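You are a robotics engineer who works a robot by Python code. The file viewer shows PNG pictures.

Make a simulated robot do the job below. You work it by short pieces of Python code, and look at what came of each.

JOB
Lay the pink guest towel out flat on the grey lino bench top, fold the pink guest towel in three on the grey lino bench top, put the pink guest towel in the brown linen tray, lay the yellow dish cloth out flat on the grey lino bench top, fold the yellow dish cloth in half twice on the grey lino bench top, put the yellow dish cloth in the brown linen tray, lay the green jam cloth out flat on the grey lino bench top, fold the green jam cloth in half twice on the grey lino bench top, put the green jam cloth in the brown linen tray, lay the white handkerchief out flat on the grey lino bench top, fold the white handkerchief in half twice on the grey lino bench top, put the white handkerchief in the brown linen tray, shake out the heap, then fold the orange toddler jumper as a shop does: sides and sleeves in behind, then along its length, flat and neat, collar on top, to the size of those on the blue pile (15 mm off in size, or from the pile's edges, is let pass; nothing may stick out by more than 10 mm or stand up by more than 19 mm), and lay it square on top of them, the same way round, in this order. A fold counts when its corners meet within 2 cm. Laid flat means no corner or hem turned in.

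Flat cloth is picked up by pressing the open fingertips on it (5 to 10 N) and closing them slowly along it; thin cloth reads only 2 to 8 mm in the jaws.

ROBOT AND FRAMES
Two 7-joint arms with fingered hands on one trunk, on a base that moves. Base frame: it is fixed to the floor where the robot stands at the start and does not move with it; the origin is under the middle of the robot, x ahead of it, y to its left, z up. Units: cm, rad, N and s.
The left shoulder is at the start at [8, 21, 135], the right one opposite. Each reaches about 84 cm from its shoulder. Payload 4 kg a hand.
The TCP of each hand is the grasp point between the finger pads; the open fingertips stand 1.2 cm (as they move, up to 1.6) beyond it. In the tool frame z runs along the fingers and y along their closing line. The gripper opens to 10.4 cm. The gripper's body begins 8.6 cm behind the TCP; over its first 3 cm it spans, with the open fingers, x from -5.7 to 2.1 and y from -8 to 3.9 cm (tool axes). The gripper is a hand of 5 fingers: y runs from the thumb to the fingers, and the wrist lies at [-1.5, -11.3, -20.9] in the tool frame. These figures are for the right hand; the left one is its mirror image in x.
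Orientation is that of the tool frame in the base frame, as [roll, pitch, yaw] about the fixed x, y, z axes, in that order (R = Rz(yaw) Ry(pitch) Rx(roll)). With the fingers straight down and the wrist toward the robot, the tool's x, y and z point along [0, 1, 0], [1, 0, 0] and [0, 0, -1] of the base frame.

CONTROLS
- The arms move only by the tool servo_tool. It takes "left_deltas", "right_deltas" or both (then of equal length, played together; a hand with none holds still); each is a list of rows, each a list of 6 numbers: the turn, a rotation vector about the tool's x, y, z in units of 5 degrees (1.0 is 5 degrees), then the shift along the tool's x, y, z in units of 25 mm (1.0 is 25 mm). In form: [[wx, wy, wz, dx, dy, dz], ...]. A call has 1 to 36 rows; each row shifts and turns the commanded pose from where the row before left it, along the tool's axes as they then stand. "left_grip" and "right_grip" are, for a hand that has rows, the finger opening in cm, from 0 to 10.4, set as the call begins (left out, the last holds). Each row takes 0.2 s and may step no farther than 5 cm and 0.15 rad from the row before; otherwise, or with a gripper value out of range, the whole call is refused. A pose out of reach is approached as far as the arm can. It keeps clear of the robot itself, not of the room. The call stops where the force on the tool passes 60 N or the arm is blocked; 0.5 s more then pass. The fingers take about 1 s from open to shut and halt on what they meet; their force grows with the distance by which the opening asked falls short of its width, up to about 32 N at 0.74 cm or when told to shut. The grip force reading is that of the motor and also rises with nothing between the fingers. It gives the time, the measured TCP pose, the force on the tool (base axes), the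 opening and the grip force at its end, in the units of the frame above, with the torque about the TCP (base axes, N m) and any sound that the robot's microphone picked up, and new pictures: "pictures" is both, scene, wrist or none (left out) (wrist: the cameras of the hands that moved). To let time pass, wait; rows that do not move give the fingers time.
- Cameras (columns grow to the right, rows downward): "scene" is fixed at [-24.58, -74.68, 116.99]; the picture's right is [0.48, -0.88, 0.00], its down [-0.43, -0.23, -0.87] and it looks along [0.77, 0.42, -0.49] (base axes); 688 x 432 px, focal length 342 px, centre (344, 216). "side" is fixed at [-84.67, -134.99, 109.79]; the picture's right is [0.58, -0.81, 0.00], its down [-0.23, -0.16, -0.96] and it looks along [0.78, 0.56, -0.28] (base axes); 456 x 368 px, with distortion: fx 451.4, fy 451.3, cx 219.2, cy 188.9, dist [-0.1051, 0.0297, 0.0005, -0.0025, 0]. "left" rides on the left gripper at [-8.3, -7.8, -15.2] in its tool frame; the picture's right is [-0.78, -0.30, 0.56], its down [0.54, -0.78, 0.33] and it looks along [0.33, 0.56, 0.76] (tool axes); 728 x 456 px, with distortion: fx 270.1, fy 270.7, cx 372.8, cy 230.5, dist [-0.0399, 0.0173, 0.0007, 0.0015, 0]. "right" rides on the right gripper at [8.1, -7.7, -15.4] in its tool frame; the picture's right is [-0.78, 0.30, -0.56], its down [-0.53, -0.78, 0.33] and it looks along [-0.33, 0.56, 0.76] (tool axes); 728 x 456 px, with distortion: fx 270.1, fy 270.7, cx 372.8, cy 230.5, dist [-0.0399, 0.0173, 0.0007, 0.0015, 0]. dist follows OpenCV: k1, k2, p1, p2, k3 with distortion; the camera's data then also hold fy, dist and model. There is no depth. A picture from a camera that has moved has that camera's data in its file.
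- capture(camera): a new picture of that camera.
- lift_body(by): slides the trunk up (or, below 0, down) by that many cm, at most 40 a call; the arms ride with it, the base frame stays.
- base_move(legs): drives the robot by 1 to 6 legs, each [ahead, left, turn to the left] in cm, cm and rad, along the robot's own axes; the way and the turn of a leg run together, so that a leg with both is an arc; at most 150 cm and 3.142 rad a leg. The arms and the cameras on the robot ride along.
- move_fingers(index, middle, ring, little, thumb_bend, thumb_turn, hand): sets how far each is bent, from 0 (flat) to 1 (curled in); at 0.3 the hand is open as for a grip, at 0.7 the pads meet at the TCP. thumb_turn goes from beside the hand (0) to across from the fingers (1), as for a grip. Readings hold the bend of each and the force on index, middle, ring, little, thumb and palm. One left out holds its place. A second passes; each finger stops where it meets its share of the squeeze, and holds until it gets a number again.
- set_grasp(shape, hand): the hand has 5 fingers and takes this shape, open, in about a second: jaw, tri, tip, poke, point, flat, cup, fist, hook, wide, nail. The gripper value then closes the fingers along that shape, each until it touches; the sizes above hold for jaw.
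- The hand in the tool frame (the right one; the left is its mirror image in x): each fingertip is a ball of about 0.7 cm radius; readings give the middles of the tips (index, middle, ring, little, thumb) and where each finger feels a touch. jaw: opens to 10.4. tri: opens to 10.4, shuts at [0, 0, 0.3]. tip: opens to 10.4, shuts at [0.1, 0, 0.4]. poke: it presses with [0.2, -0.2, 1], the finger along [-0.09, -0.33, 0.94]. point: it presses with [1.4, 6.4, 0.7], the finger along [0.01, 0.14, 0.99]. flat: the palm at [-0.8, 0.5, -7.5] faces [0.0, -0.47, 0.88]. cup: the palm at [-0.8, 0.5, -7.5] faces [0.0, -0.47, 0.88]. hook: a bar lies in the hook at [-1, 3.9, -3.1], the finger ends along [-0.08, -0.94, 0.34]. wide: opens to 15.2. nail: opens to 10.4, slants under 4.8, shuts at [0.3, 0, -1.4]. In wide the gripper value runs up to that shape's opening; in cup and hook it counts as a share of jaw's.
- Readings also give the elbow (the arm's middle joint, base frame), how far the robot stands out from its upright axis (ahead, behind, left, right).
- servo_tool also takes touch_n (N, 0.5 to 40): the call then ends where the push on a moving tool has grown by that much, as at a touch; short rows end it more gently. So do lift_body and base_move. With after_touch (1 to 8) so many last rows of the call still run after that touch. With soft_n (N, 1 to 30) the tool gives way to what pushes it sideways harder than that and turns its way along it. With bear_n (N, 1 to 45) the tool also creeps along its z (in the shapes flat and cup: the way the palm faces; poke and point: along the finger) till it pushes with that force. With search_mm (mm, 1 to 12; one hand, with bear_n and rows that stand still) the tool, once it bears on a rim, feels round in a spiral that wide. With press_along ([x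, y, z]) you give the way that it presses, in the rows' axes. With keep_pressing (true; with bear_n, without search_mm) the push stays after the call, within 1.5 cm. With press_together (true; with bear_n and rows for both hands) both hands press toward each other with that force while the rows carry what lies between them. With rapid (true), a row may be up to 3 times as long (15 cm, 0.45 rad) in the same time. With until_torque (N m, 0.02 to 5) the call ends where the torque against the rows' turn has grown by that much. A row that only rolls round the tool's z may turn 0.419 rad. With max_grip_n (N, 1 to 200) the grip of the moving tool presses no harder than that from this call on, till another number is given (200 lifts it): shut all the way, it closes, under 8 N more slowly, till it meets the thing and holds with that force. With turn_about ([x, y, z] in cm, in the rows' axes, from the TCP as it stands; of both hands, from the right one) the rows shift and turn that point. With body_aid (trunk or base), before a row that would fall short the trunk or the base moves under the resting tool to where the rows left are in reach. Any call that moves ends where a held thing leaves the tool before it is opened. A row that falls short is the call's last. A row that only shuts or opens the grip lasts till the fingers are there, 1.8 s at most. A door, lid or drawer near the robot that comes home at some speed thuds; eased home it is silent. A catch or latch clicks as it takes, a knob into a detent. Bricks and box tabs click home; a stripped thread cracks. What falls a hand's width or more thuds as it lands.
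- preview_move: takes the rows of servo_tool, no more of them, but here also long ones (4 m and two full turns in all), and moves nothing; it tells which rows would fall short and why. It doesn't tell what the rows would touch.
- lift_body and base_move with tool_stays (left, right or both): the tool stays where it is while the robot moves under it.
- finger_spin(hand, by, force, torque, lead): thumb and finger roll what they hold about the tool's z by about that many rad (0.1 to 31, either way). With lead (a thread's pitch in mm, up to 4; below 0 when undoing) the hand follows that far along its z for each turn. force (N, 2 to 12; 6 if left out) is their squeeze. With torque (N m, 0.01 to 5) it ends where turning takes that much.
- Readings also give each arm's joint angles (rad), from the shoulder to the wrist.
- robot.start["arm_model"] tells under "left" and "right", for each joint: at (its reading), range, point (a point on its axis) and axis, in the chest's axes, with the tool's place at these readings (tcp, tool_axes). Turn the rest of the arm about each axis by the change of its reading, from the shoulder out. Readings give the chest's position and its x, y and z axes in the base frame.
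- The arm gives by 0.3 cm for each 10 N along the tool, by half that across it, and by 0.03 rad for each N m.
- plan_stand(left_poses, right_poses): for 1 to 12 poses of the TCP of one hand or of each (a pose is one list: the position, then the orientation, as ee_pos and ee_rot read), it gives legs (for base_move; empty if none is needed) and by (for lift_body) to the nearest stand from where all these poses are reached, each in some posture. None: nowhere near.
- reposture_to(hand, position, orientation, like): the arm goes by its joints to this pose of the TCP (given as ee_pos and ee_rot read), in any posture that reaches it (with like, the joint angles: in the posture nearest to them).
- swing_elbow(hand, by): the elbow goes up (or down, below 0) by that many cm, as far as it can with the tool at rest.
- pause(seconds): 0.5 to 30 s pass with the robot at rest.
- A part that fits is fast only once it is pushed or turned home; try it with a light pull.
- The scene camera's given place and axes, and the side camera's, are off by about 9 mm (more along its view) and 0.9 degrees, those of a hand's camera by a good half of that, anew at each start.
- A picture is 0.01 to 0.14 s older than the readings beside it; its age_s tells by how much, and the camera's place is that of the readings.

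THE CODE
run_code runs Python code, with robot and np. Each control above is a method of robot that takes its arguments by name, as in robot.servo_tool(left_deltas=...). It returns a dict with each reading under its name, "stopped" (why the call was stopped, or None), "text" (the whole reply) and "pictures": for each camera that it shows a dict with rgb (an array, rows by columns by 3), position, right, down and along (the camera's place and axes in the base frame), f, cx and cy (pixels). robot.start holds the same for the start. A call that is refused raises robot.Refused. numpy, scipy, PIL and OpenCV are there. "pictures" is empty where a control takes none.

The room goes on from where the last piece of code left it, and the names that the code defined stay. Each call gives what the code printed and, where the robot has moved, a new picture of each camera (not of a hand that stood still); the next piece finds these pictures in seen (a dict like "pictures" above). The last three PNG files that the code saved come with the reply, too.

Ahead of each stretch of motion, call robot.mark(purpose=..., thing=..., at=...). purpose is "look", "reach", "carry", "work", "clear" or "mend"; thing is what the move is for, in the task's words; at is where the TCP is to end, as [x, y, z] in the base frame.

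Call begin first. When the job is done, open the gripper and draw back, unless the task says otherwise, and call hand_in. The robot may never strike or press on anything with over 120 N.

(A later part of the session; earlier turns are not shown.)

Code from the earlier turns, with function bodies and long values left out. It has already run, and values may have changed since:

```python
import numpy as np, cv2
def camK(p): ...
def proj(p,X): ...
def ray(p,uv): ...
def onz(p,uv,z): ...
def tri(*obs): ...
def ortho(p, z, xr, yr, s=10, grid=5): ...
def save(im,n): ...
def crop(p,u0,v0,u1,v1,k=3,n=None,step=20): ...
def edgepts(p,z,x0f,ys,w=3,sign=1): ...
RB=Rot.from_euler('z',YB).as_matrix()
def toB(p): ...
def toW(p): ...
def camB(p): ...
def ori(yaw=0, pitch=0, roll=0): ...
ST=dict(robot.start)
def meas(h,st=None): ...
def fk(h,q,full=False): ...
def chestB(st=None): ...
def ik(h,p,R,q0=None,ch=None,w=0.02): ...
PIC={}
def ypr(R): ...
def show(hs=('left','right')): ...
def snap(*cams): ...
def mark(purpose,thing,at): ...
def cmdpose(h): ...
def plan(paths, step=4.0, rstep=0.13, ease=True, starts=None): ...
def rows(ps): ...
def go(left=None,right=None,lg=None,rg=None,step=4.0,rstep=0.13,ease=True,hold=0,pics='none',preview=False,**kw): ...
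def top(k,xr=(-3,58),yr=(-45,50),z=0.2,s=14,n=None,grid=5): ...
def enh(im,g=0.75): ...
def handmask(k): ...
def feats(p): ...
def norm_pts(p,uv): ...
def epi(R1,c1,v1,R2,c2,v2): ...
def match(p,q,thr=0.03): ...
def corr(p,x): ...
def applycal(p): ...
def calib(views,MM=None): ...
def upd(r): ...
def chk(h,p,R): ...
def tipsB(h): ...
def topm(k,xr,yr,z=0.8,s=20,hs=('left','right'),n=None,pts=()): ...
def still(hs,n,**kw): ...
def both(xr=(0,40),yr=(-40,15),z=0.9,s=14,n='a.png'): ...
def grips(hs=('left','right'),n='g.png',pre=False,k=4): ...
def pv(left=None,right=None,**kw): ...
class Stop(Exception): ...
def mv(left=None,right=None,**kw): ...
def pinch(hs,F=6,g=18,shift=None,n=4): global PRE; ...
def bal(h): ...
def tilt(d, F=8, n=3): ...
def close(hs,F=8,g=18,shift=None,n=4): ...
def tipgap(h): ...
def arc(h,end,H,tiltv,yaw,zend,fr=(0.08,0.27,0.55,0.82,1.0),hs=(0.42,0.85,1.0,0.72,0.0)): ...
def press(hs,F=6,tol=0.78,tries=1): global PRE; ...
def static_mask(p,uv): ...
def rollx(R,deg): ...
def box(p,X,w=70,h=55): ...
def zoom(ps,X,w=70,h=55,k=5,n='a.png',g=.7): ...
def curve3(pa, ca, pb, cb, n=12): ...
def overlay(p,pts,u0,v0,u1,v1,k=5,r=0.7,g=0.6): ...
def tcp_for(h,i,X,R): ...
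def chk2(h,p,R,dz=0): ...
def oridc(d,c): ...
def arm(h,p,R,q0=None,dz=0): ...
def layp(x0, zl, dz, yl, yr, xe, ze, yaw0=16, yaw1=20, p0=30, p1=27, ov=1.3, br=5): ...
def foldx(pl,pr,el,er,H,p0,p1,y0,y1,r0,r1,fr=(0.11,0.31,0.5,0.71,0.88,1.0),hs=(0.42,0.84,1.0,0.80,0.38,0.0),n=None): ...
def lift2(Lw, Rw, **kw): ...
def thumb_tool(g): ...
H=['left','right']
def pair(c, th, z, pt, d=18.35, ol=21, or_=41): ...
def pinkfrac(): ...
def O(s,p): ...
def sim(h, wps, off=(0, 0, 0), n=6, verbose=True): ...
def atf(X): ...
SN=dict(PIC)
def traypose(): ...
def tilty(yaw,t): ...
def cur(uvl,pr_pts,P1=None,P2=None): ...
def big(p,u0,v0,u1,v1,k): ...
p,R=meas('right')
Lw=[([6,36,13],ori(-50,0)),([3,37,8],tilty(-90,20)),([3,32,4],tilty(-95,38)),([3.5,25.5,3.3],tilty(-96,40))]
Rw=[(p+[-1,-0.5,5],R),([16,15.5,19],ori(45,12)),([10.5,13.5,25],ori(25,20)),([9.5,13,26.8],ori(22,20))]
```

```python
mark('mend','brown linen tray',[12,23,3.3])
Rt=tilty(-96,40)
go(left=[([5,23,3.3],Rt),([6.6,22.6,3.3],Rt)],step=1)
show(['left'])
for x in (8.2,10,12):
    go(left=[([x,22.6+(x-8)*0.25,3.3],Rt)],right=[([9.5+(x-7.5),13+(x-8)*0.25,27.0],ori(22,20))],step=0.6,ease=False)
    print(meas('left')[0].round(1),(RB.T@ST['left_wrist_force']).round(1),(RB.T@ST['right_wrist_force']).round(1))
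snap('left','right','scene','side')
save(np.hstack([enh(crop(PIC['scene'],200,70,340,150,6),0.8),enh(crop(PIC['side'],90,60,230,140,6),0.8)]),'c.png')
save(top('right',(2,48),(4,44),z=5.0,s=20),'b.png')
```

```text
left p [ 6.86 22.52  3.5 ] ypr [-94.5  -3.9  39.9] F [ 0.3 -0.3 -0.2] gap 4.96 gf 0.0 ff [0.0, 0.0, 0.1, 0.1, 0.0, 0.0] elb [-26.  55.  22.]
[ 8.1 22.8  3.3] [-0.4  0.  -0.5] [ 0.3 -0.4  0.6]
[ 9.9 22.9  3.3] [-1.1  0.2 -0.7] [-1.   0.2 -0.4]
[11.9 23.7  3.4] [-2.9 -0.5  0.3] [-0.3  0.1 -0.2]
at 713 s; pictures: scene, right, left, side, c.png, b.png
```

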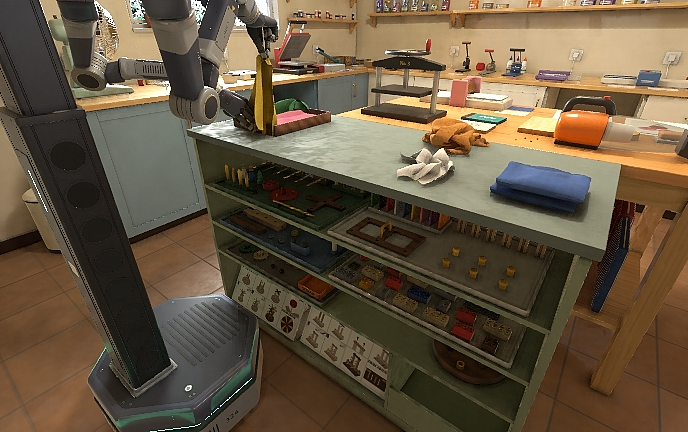

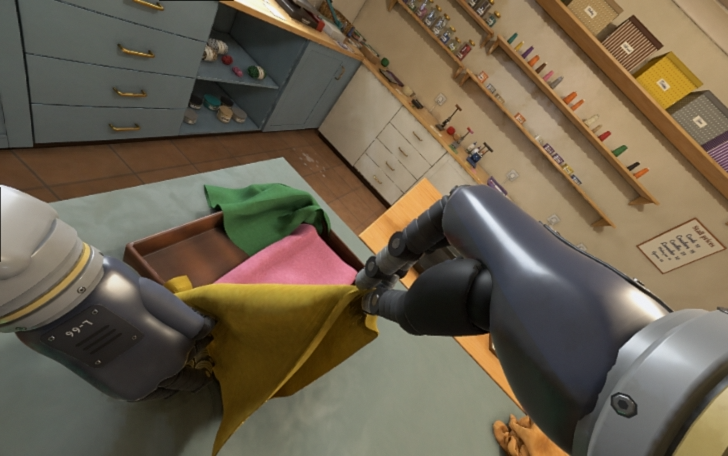

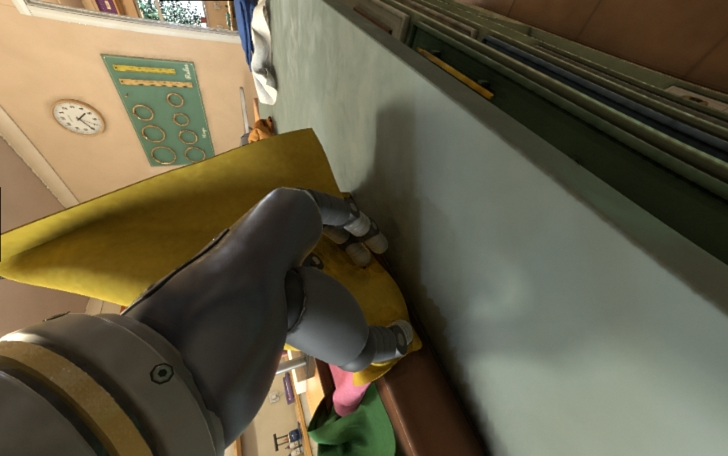

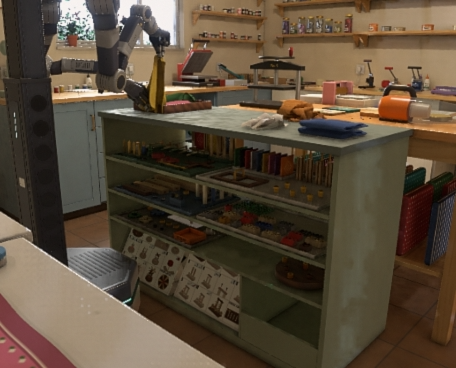

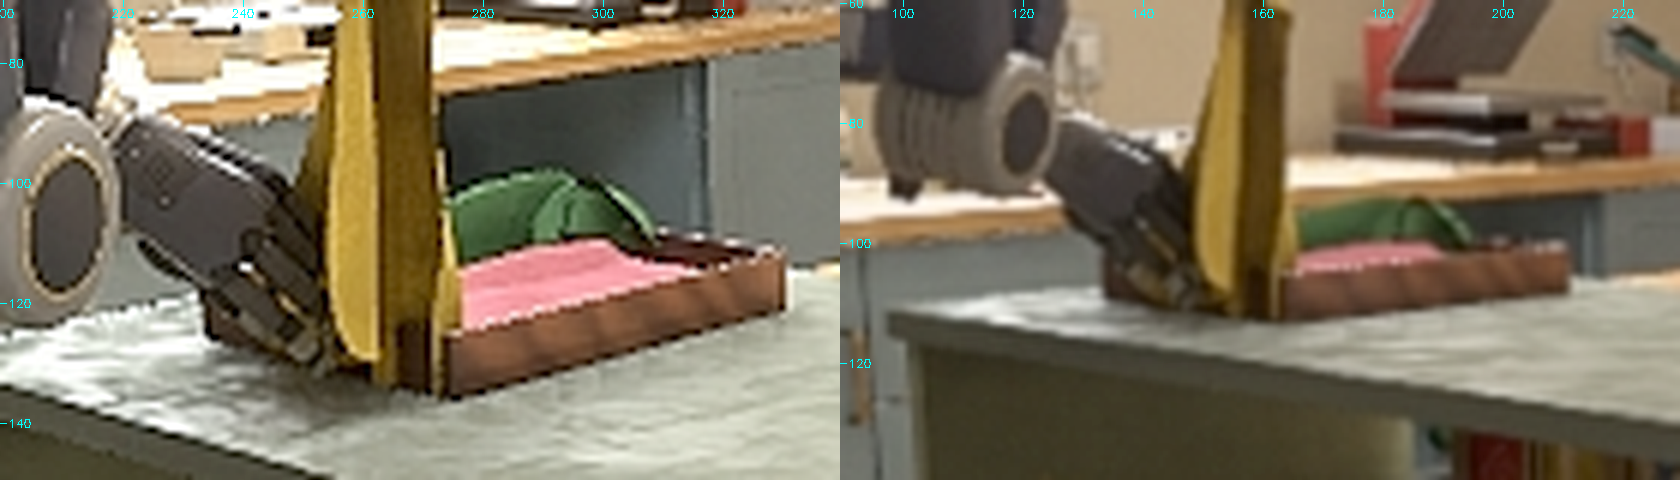

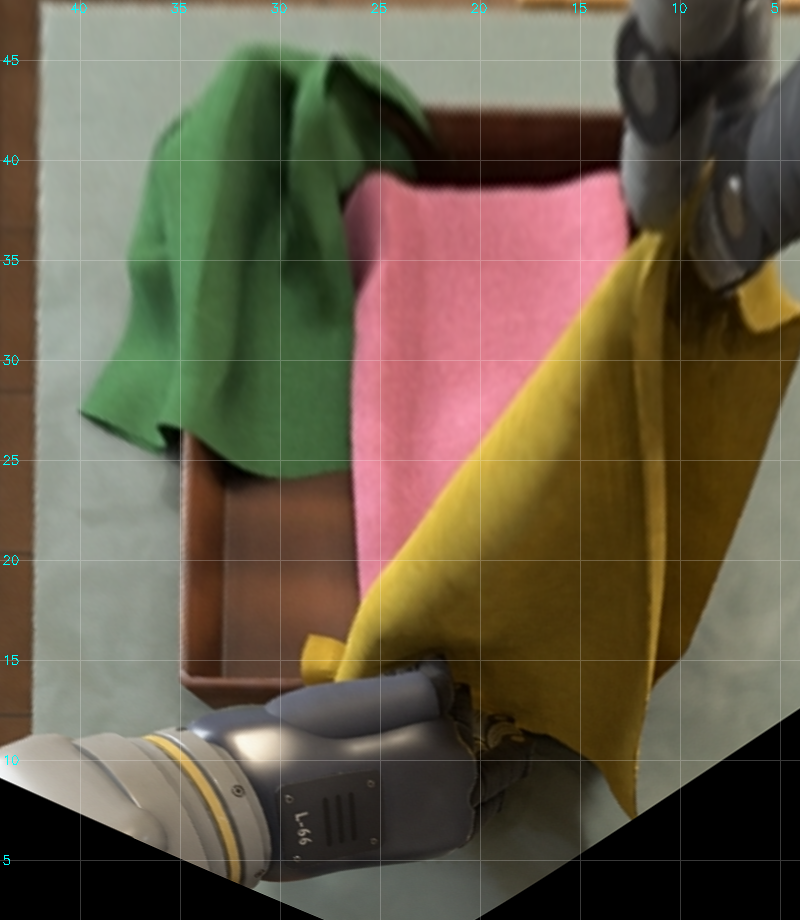

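```python
mark('mend','yellow dish cloth',[14,14.5,32])
go(left=[([8.5,25.5,3.3],tilty(-93,48))],step=1.5)
for z in (28.5,29.5,30.5,31.5):
    go(right=[([14,14.5,z],ori(22,20))],step=0.5,ease=False,hold=2)
    print(meas('right')[0].round(1),(RB.T@ST['right_wrist_force']).round(1))
snap('left','right','scene','side')
save(np.hstack([enh(crop(PIC['scene'],200,70,340,150,6),0.8),enh(crop(PIC['side'],90,60,230,140,6),0.8)]),'c.png')
save(enh(crop(PIC['left'],270,120,450,440,4),0.5),'a.png')
```

```text
[14.1 14.6 28.5] [-0.8 -0.6 -2.4]
[14.1 14.4 29.3] [ 0.3 -0.1 -2.6]
[13.8 14.6 30.5] [-0.3 -0.9 -1.6]
[14.  14.5 31.4] [-0.6  0.4 -2.5]
at 720 s; pictures: scene, right, left, side, c.png, a.png
```

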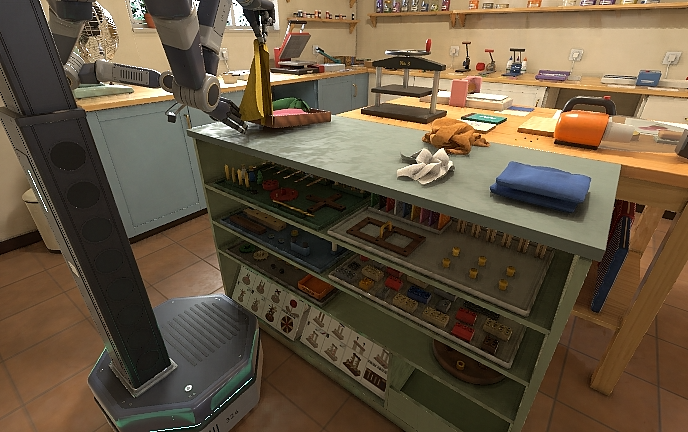

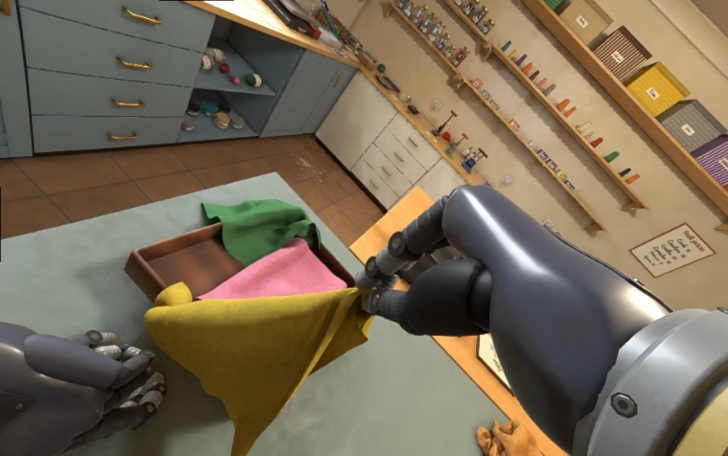

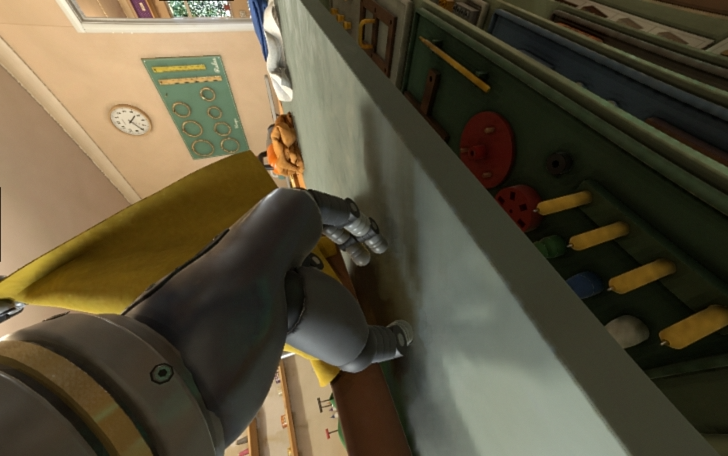

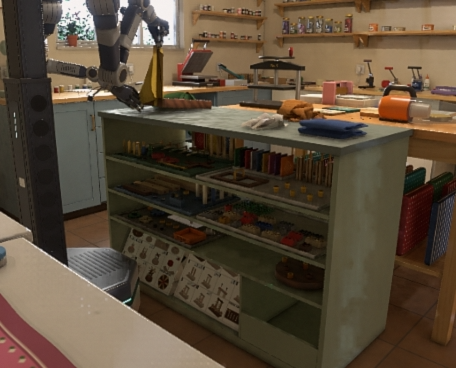

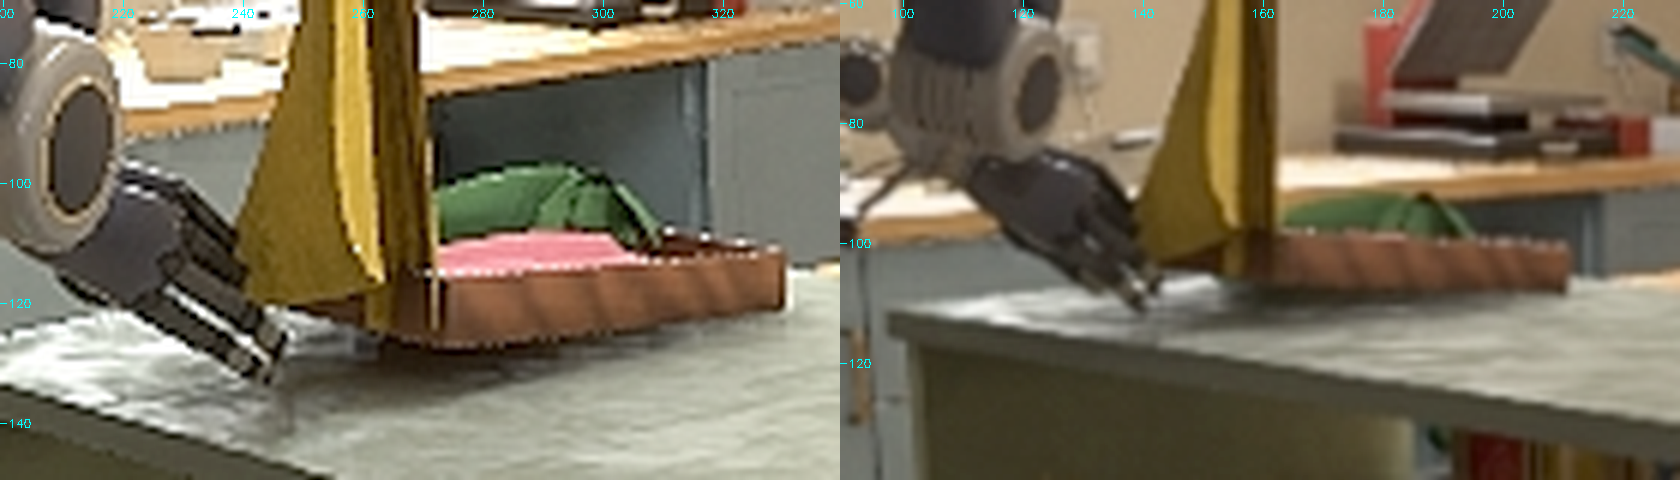

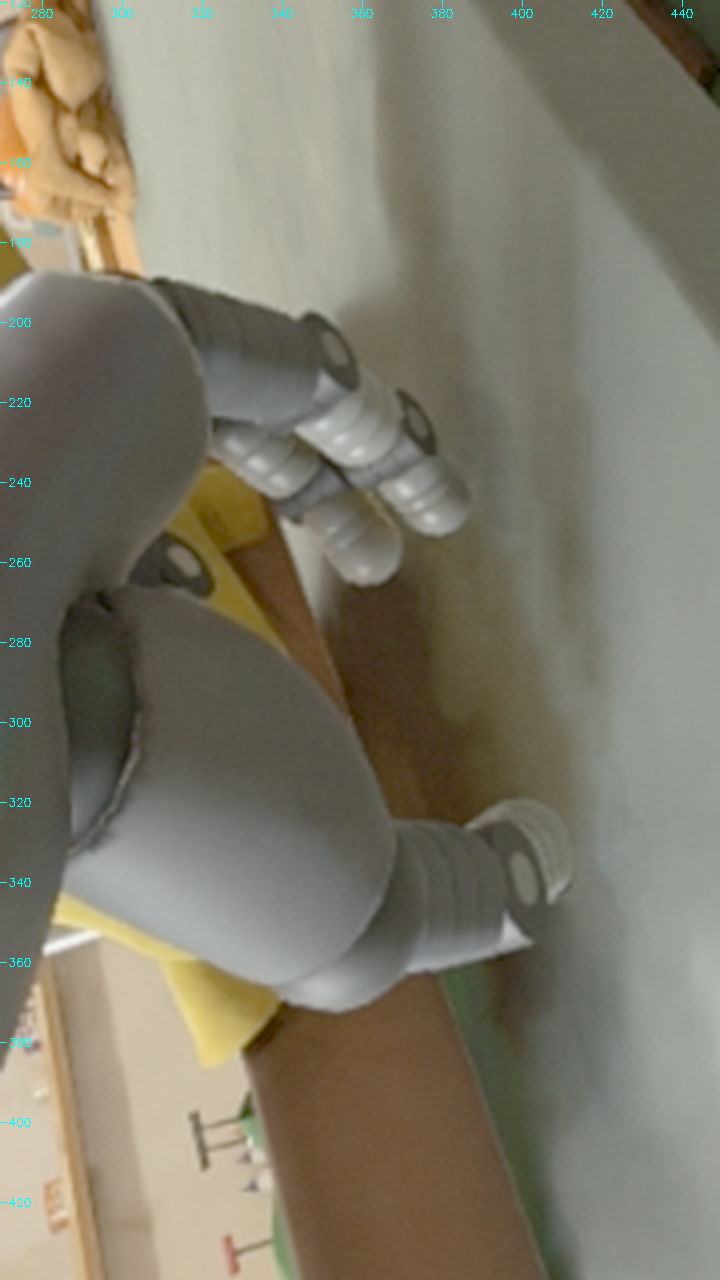

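```python
Pl,Pr,Ps,Pd=PIC['left'],PIC['right'],PIC['scene'],PIC['side']
def onx(p,uv,x):
    c,v=ray(p,uv); return c+v*(x-c[0])/v[0]
for uv in[(337,253),(335,238),(326,257),(338,249),(356,296),(378,363),(405,436),(340,280)]: print(uv,onx(Pl,uv,13.6).round(1))
save(enh(crop(Pl,300,220,380,310,12),0.5),'a.png')
save(np.vstack([enh(big(Pd,132,88,176,112,30),0.55),enh(big(Ps,236,108,280,132,30),0.55)]),'b.png')
```

```text
(337, 253) [13.6 18.8  4.4]
(335, 238) [13.6 17.   4.1]
(326, 257) [13.6 18.9  5.5]
(338, 249) [13.6 18.4  4.2]
(356, 296) [13.6 23.6  4.1]
(378, 363) [13.6 29.3  4.2]
(405, 436) [13.6 34.   4.2]
(340, 280) [13.6 21.7  5. ]
at 720 s; pictures: a.png, b.png
```

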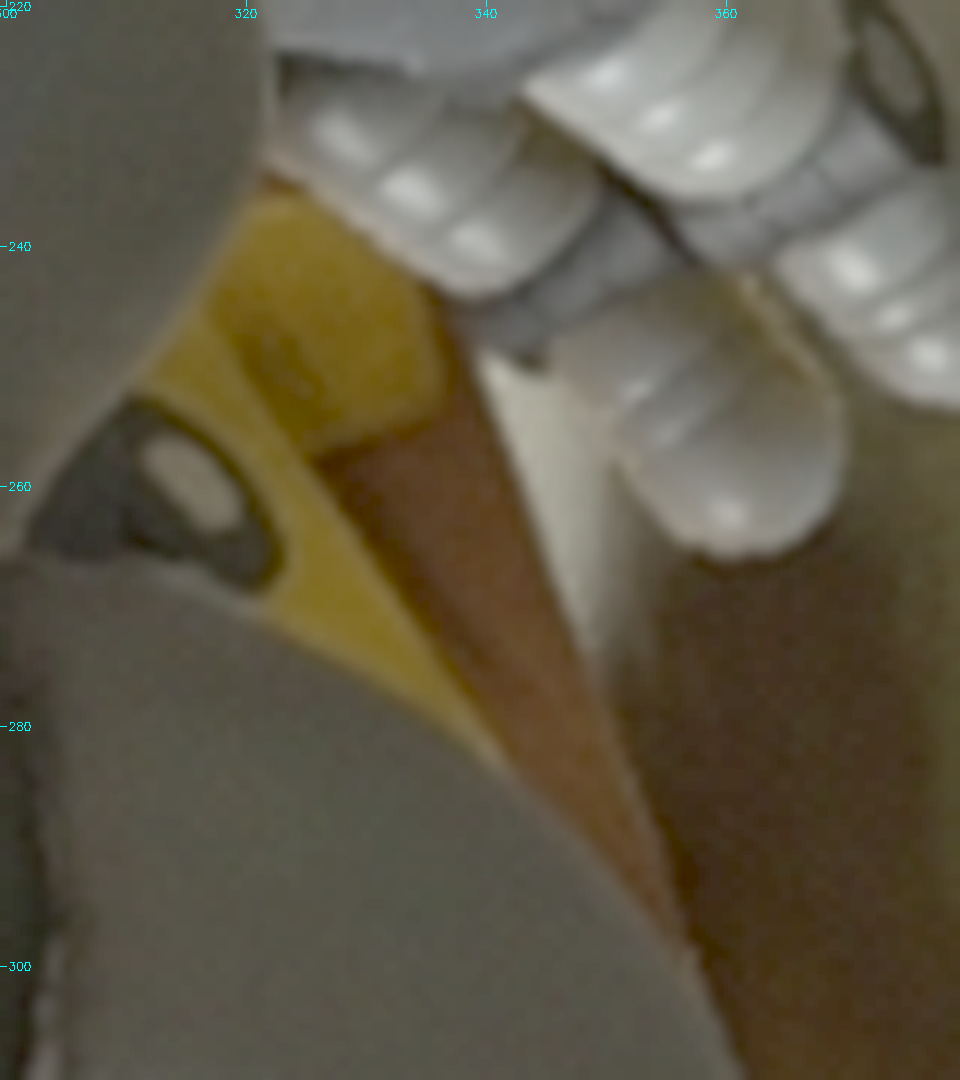

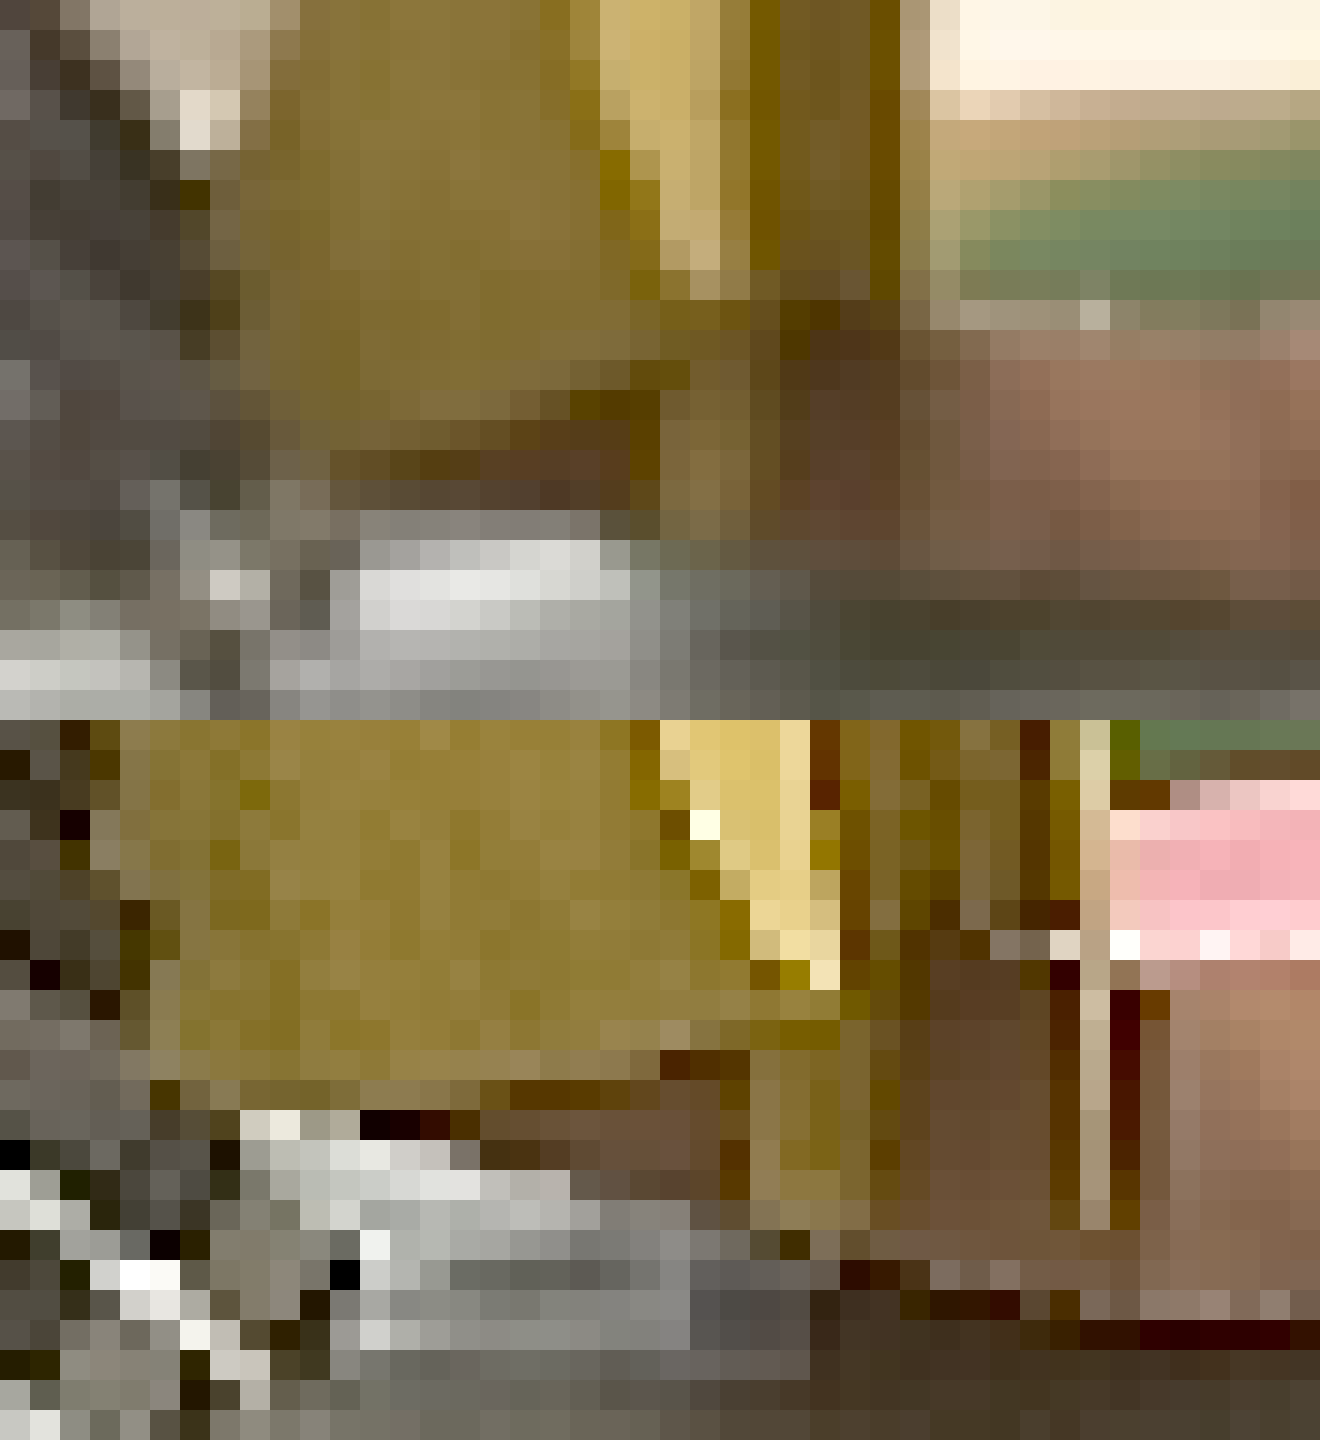

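```python
mark('mend','brown linen tray',[19,19,4.2])
go(right=[([14,14.3,27.0],ori(22,20))],step=0.7)
Lw=[([6,31,4],tilty(-92,38)),([6.5,38,9],tilty(-90,15)),([15,35,14],ori(-88,0)),([19.5,23,11],ori(-88,0)),([19.3,19,5.4],ori(-88,0))]
mv(left=Lw,lg=0,step=3.5,max_grip_n=12)
still(['left'],6,bear_n=24,keep_pressing=True)
show(H); print(tipgap('left')); snap('left','right','scene','side')
save(np.hstack([enh(crop(PIC['scene'],200,30,340,150,6),0.8),enh(crop(PIC['side'],90,20,230,140,6),0.8)]),'c.png')
grips(['right'])
```

```text
left p [19.26 18.91  3.61] ypr [-87.7   0.4  -0. ] F [-2.3  2.6 21. ] gap 0.01 gf 11.9 ff [0.1, 0.0, 0.1, 0.0, 0.0, 0.1] elb [-1. 50. 34.]
right p [13.82 14.27 27.05] ypr [21.9 20.2 -0.1] F [-0.1 -0.6  0.2] gap 0.0 gf 14.2 ff [0.0, 0.0, 0.0, 0.0, 0.1, 0.0] elb [-18.   4.  18.]
[0.56, 0.42]
at 727 s; pictures: scene, right, left, side, c.png, g.png
```

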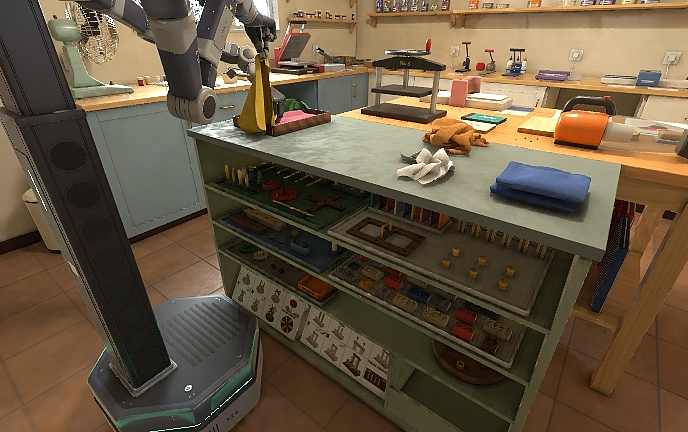

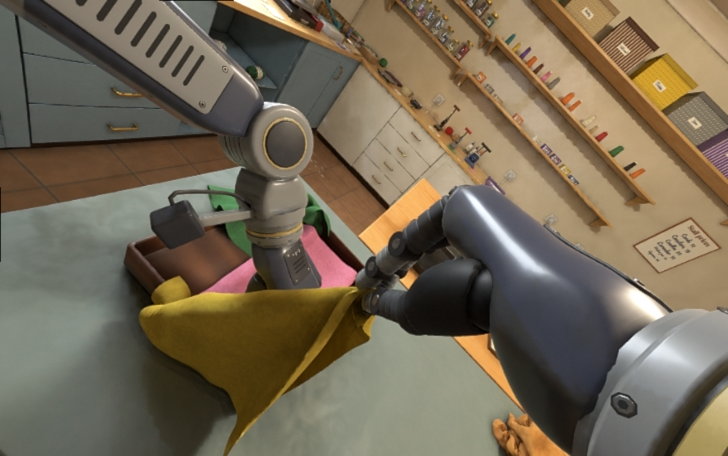

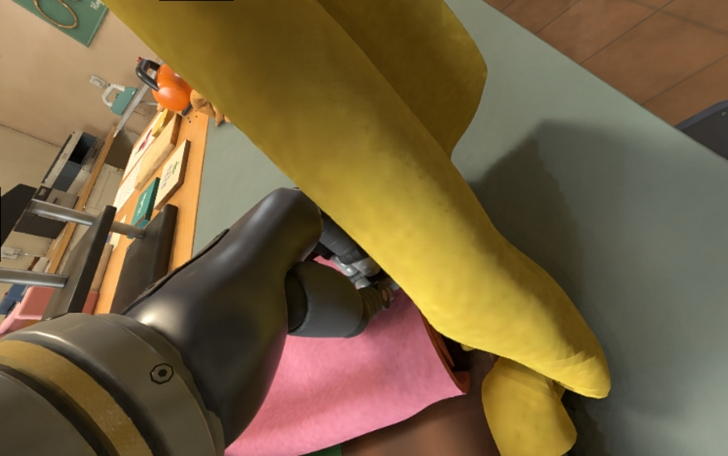

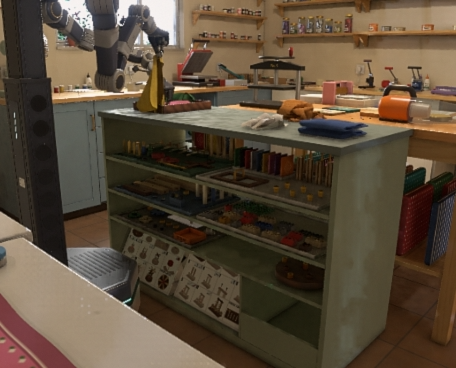

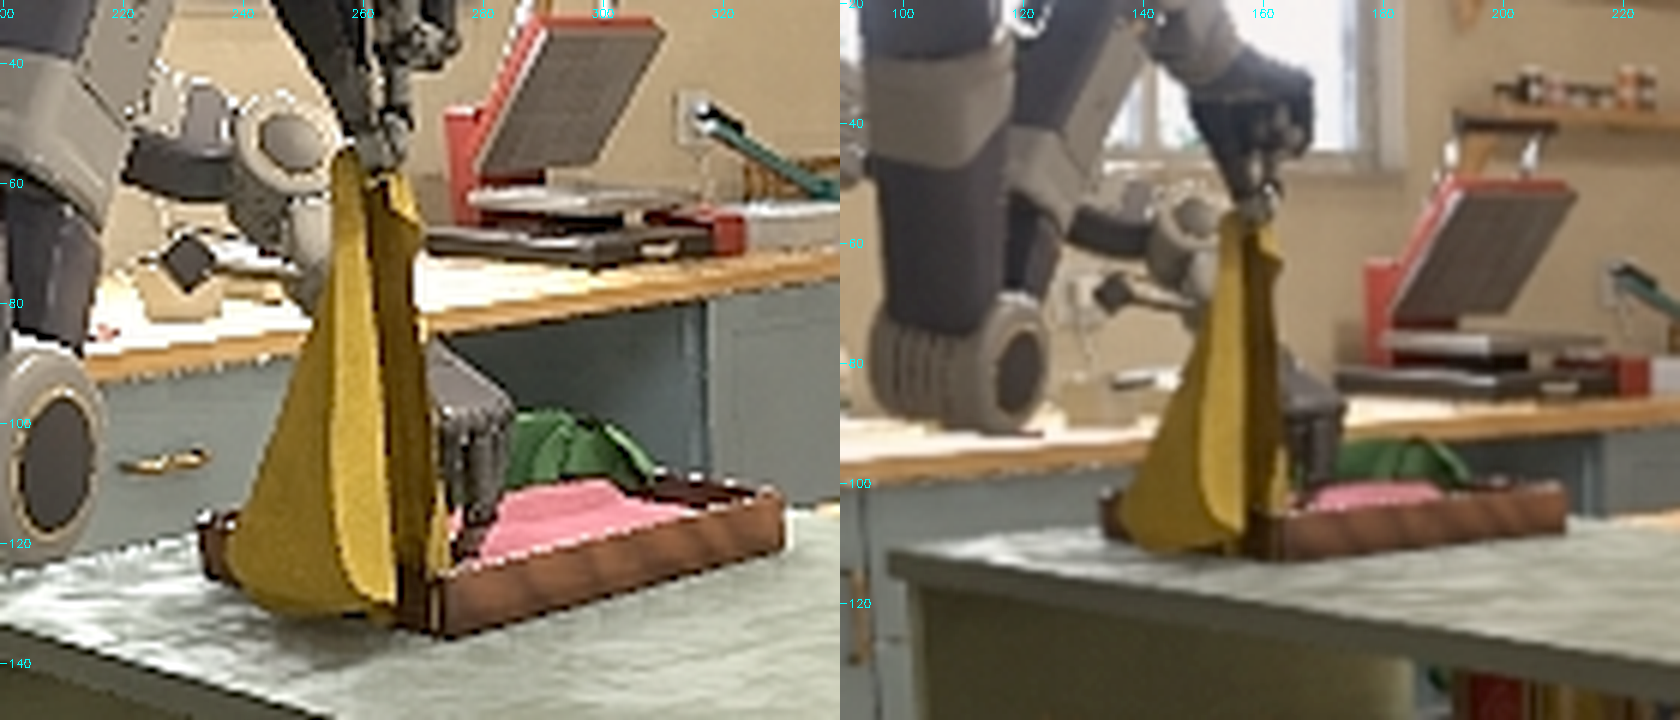

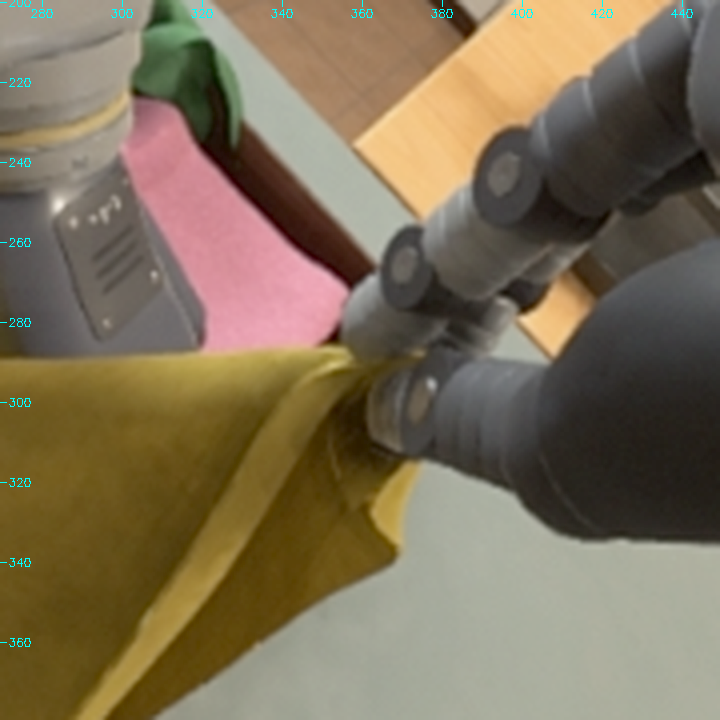

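```python
mark('mend','yellow dish cloth',[13.5,14,34])
Fz=lambda h:(RB.T@np.array(ST.get(h+'_wrist_force')))
p,R=meas('right')
go(right=[([13.7,14,29.6],R)],step=0.5,rg=0,max_grip_n=30,hold=1)
def tug(h,dy,Ft,n=1,k=0.09):
    p,R=cmdpose(h); F=Fz(h); T=np.linalg.norm(F); dz=float(np.clip((Ft-T)*k,-0.4,0.7))
    d=R.T@np.array([0,dy,dz])/2.5/4
    r=upd(robot.servo_tool(**{h+'_deltas':[[0,0,0,*map(float,d)]]*4+[[0.]*6]*2}))
    print(round(ST['time_s'],1),meas(h)[0].round(2),Fz(h).round(1),'hold',Fz('left' if h=='right' else 'right').round(0),tipgap(h),r['stopped'])
    return r
for dy in (0,0,2,-2,-2,2,2,-2):
    r=tug('right',dy,11)
    if r['stopped'] or (np.linalg.norm(Fz('right'))<1.5 and meas('right')[0][2]>30.5): break
snap('left','right','scene','side')
save(np.hstack([enh(crop(PIC['scene'],200,30,340,150,6),0.8),enh(crop(PIC['side'],90,20,230,140,6),0.8)]),'c.png')
grips(['right'])
```

```text
730.7 [13.93 14.1  29.27] [  0.8  -0.3 -11.1] hold [-2.  1. 24.] [0.67, 1.23] None
732.4 [13.94 14.09 29.27] [  0.1  -0.7 -12. ] hold [-1.  0. 24.] [0.81, 1.23] None
733.7 [13.85 15.86 29.2 ] [ -1.   -0.3 -11. ] hold [-0.  1. 23.] [0.68, 1.23] None
735.3 [13.95 14.   29.31] [ -0.1  -0.4 -11.7] hold [-0.  0. 23.] [0.86, 1.23] None
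736.8 [13.88 12.06 29.24] [  0.1   1.2 -10.9] hold [ 0.  1. 23.] [0.86, 1.23] None
738.4 [13.73 14.05 29.26] [  0.1  -0.1 -10.1] hold [-0.  0. 24.] [0.86, 1.23] None
740.0 [13.9  15.79 29.25] [ -0.8  -0.2 -11.2] hold [-1.  0. 23.] [0.86, 1.23] None
741.6 [13.84 13.92 29.26] [ -0.3  -0.  -10.7] hold [-0.  1. 22.] [0.86, 1.23] None
at 742 s; pictures: scene, right, side, c.png, g.png
```

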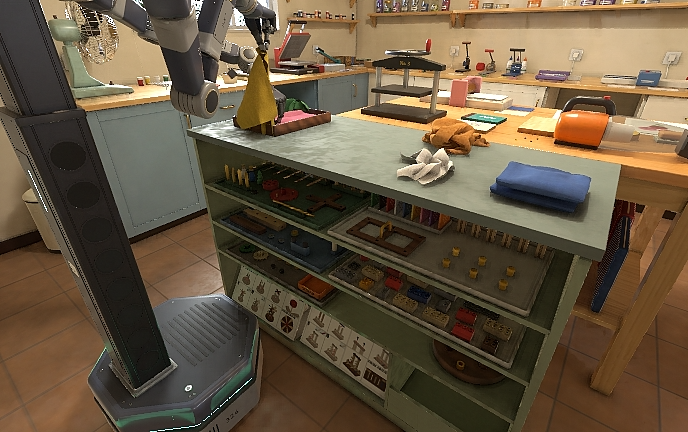

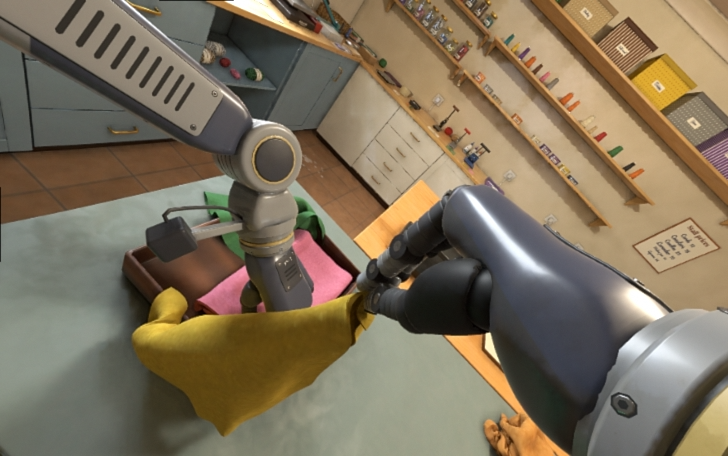

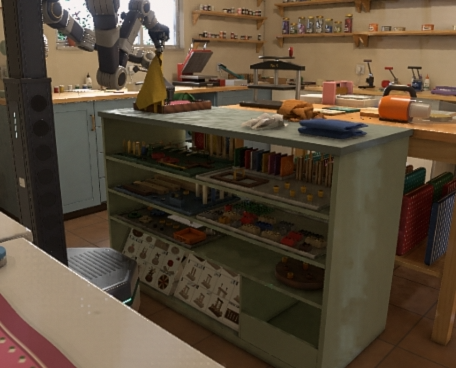

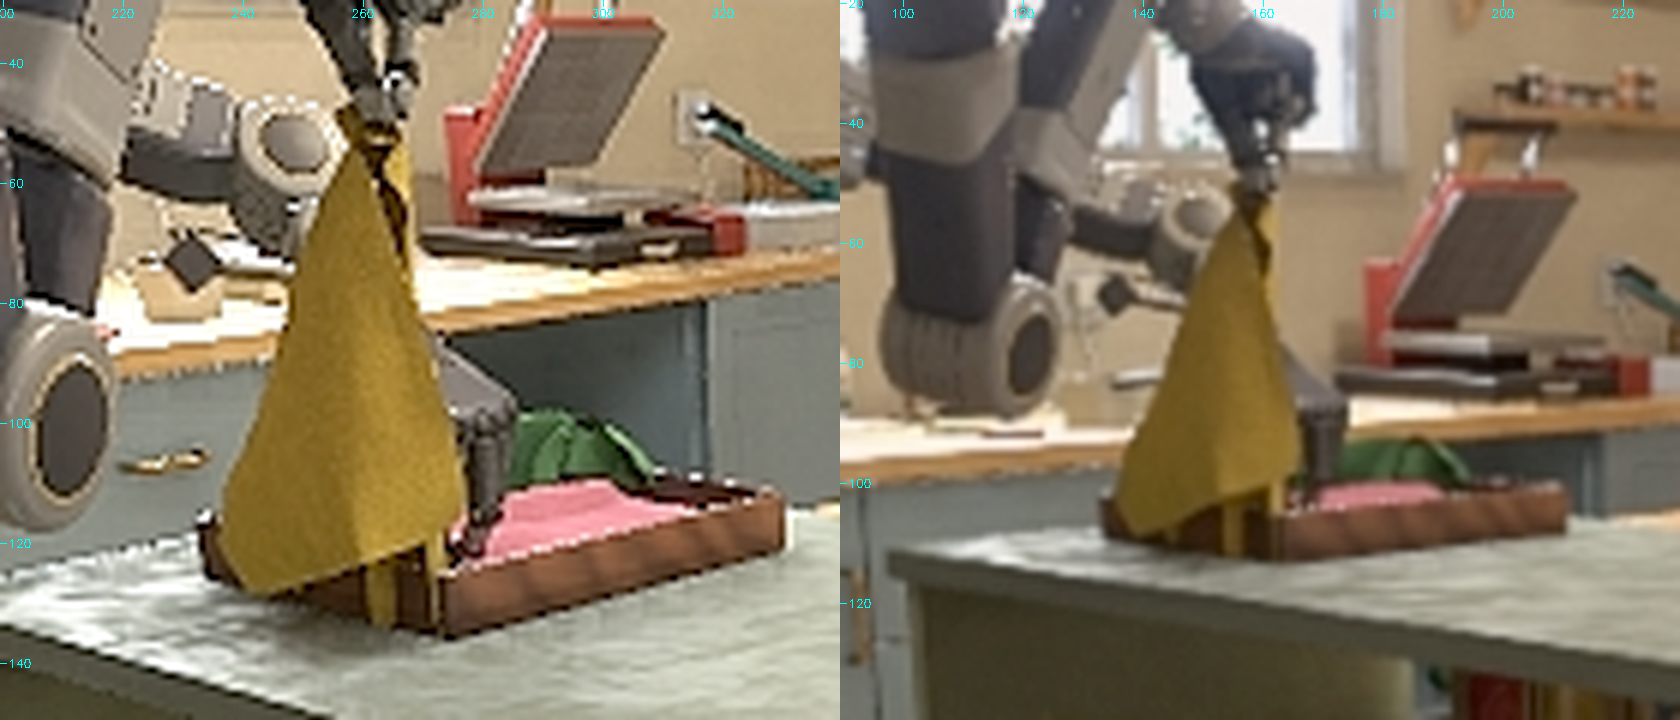

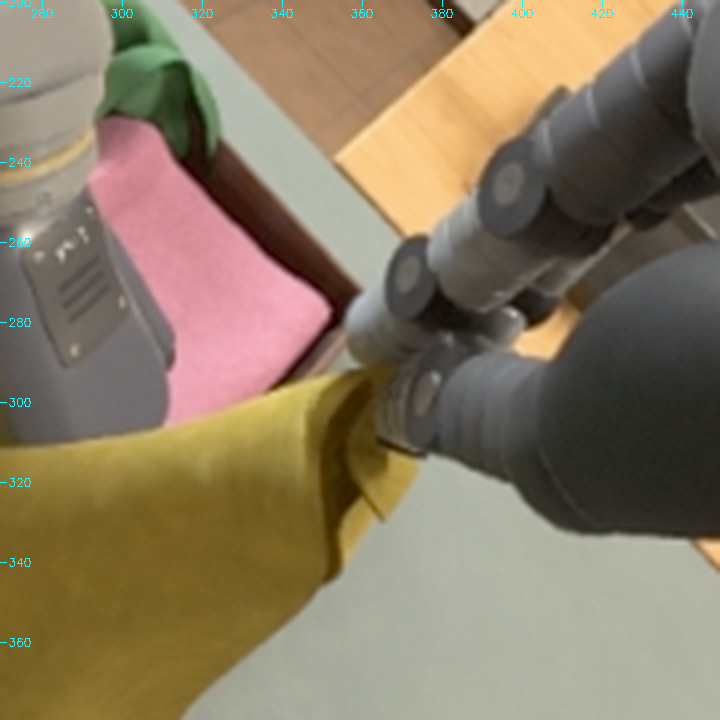

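```python
p,R=meas('right')
go(right=[([13.8,14,27.4],R)],step=0.7,rg=0,max_grip_n=14)
def frame(xup,z):
    x=-np.array(xup,float); x/=np.linalg.norm(x); z=np.array(z,float); z-=x*(z@x); z/=np.linalg.norm(z); return np.c_[x,np.cross(z,x),z]
ax=np.array([-0.30,0,0.954]); RG=frame(ax,[0.35,-0.93,0.1]); print(RG.round(2))
cb=np.array([9.0,15.5,18.3]); tg=cb+RG[:,2]*3.0
pl,Rl=meas('left')
Lw=[(pl+[0,1,7],Rl),([17,32,17],ori(-85,0)),([8,38,19],tilty(-80,45)),(tg-RG[:,2]*15,RG),(tg,RG)]
Rw=[([12,14,27.2],R),([9,14.3,26.8],ori(25,25)),([7,14.5,26.3],ori(28,28)),([7,14.5,26.3],ori(28,28)),([7,14.5,26.3],ori(28,28))]
print(pv(Lw,Rw)); sim('left',Lw); sim('right',Rw[:3])
```

```text
[[ 0.3   0.89  0.35]
 [-0.    0.36 -0.93]
 [-0.95  0.28  0.11]]
True
   left [19. 20. 11.] err 0.0 elb [-1. 52. 38.] q [ 0.47  1.33 -1.72  1.13  2.   -0.95 -1.09]
   left [17. 32. 17.] err 0.0 elb [-7. 60. 41.] q [ 0.82  1.45 -1.67  1.34  2.06 -1.11 -1.13]
   left [ 8. 38. 19.] err 0.0 elb [-33.  65.  37.] q [ 1.74  1.27 -1.94  2.14  1.66 -0.45 -1.55]
   left [ 5. 27. 17.] err 6.8 elb [-32.  52.  19.] q [ 1.87  0.53 -2.19  1.48  2.86 -0.81 -1.07]
   left [10. 13. 19.] err 3.6 elb [-30.  44.  16.] q [ 1.87  0.21 -2.36  1.54  2.86 -0.46 -1.32]
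left (0, 0, 0) worst 6.8 margin 0.00
   right [12. 14. 27.] err 0.0 elb [-19.   4.  17.] q [-0.85  0.45  0.44  2.16 -0.16 -1.56 -0.12]
   right [ 9. 14. 27.] err 0.0 elb [-23.   0.  15.] q [-0.9   0.27  0.44  2.28 -0.09 -1.44 -0.07]
   right [ 7. 14. 26.] err 0.0 elb [-26.  -3.  15.] q [-0.92  0.12  0.43  2.35 -0.02 -1.33 -0.04]
right (0, 0, 0) worst 0.0 margin 0.21
at 745 s; pictures: scene, right, side
```

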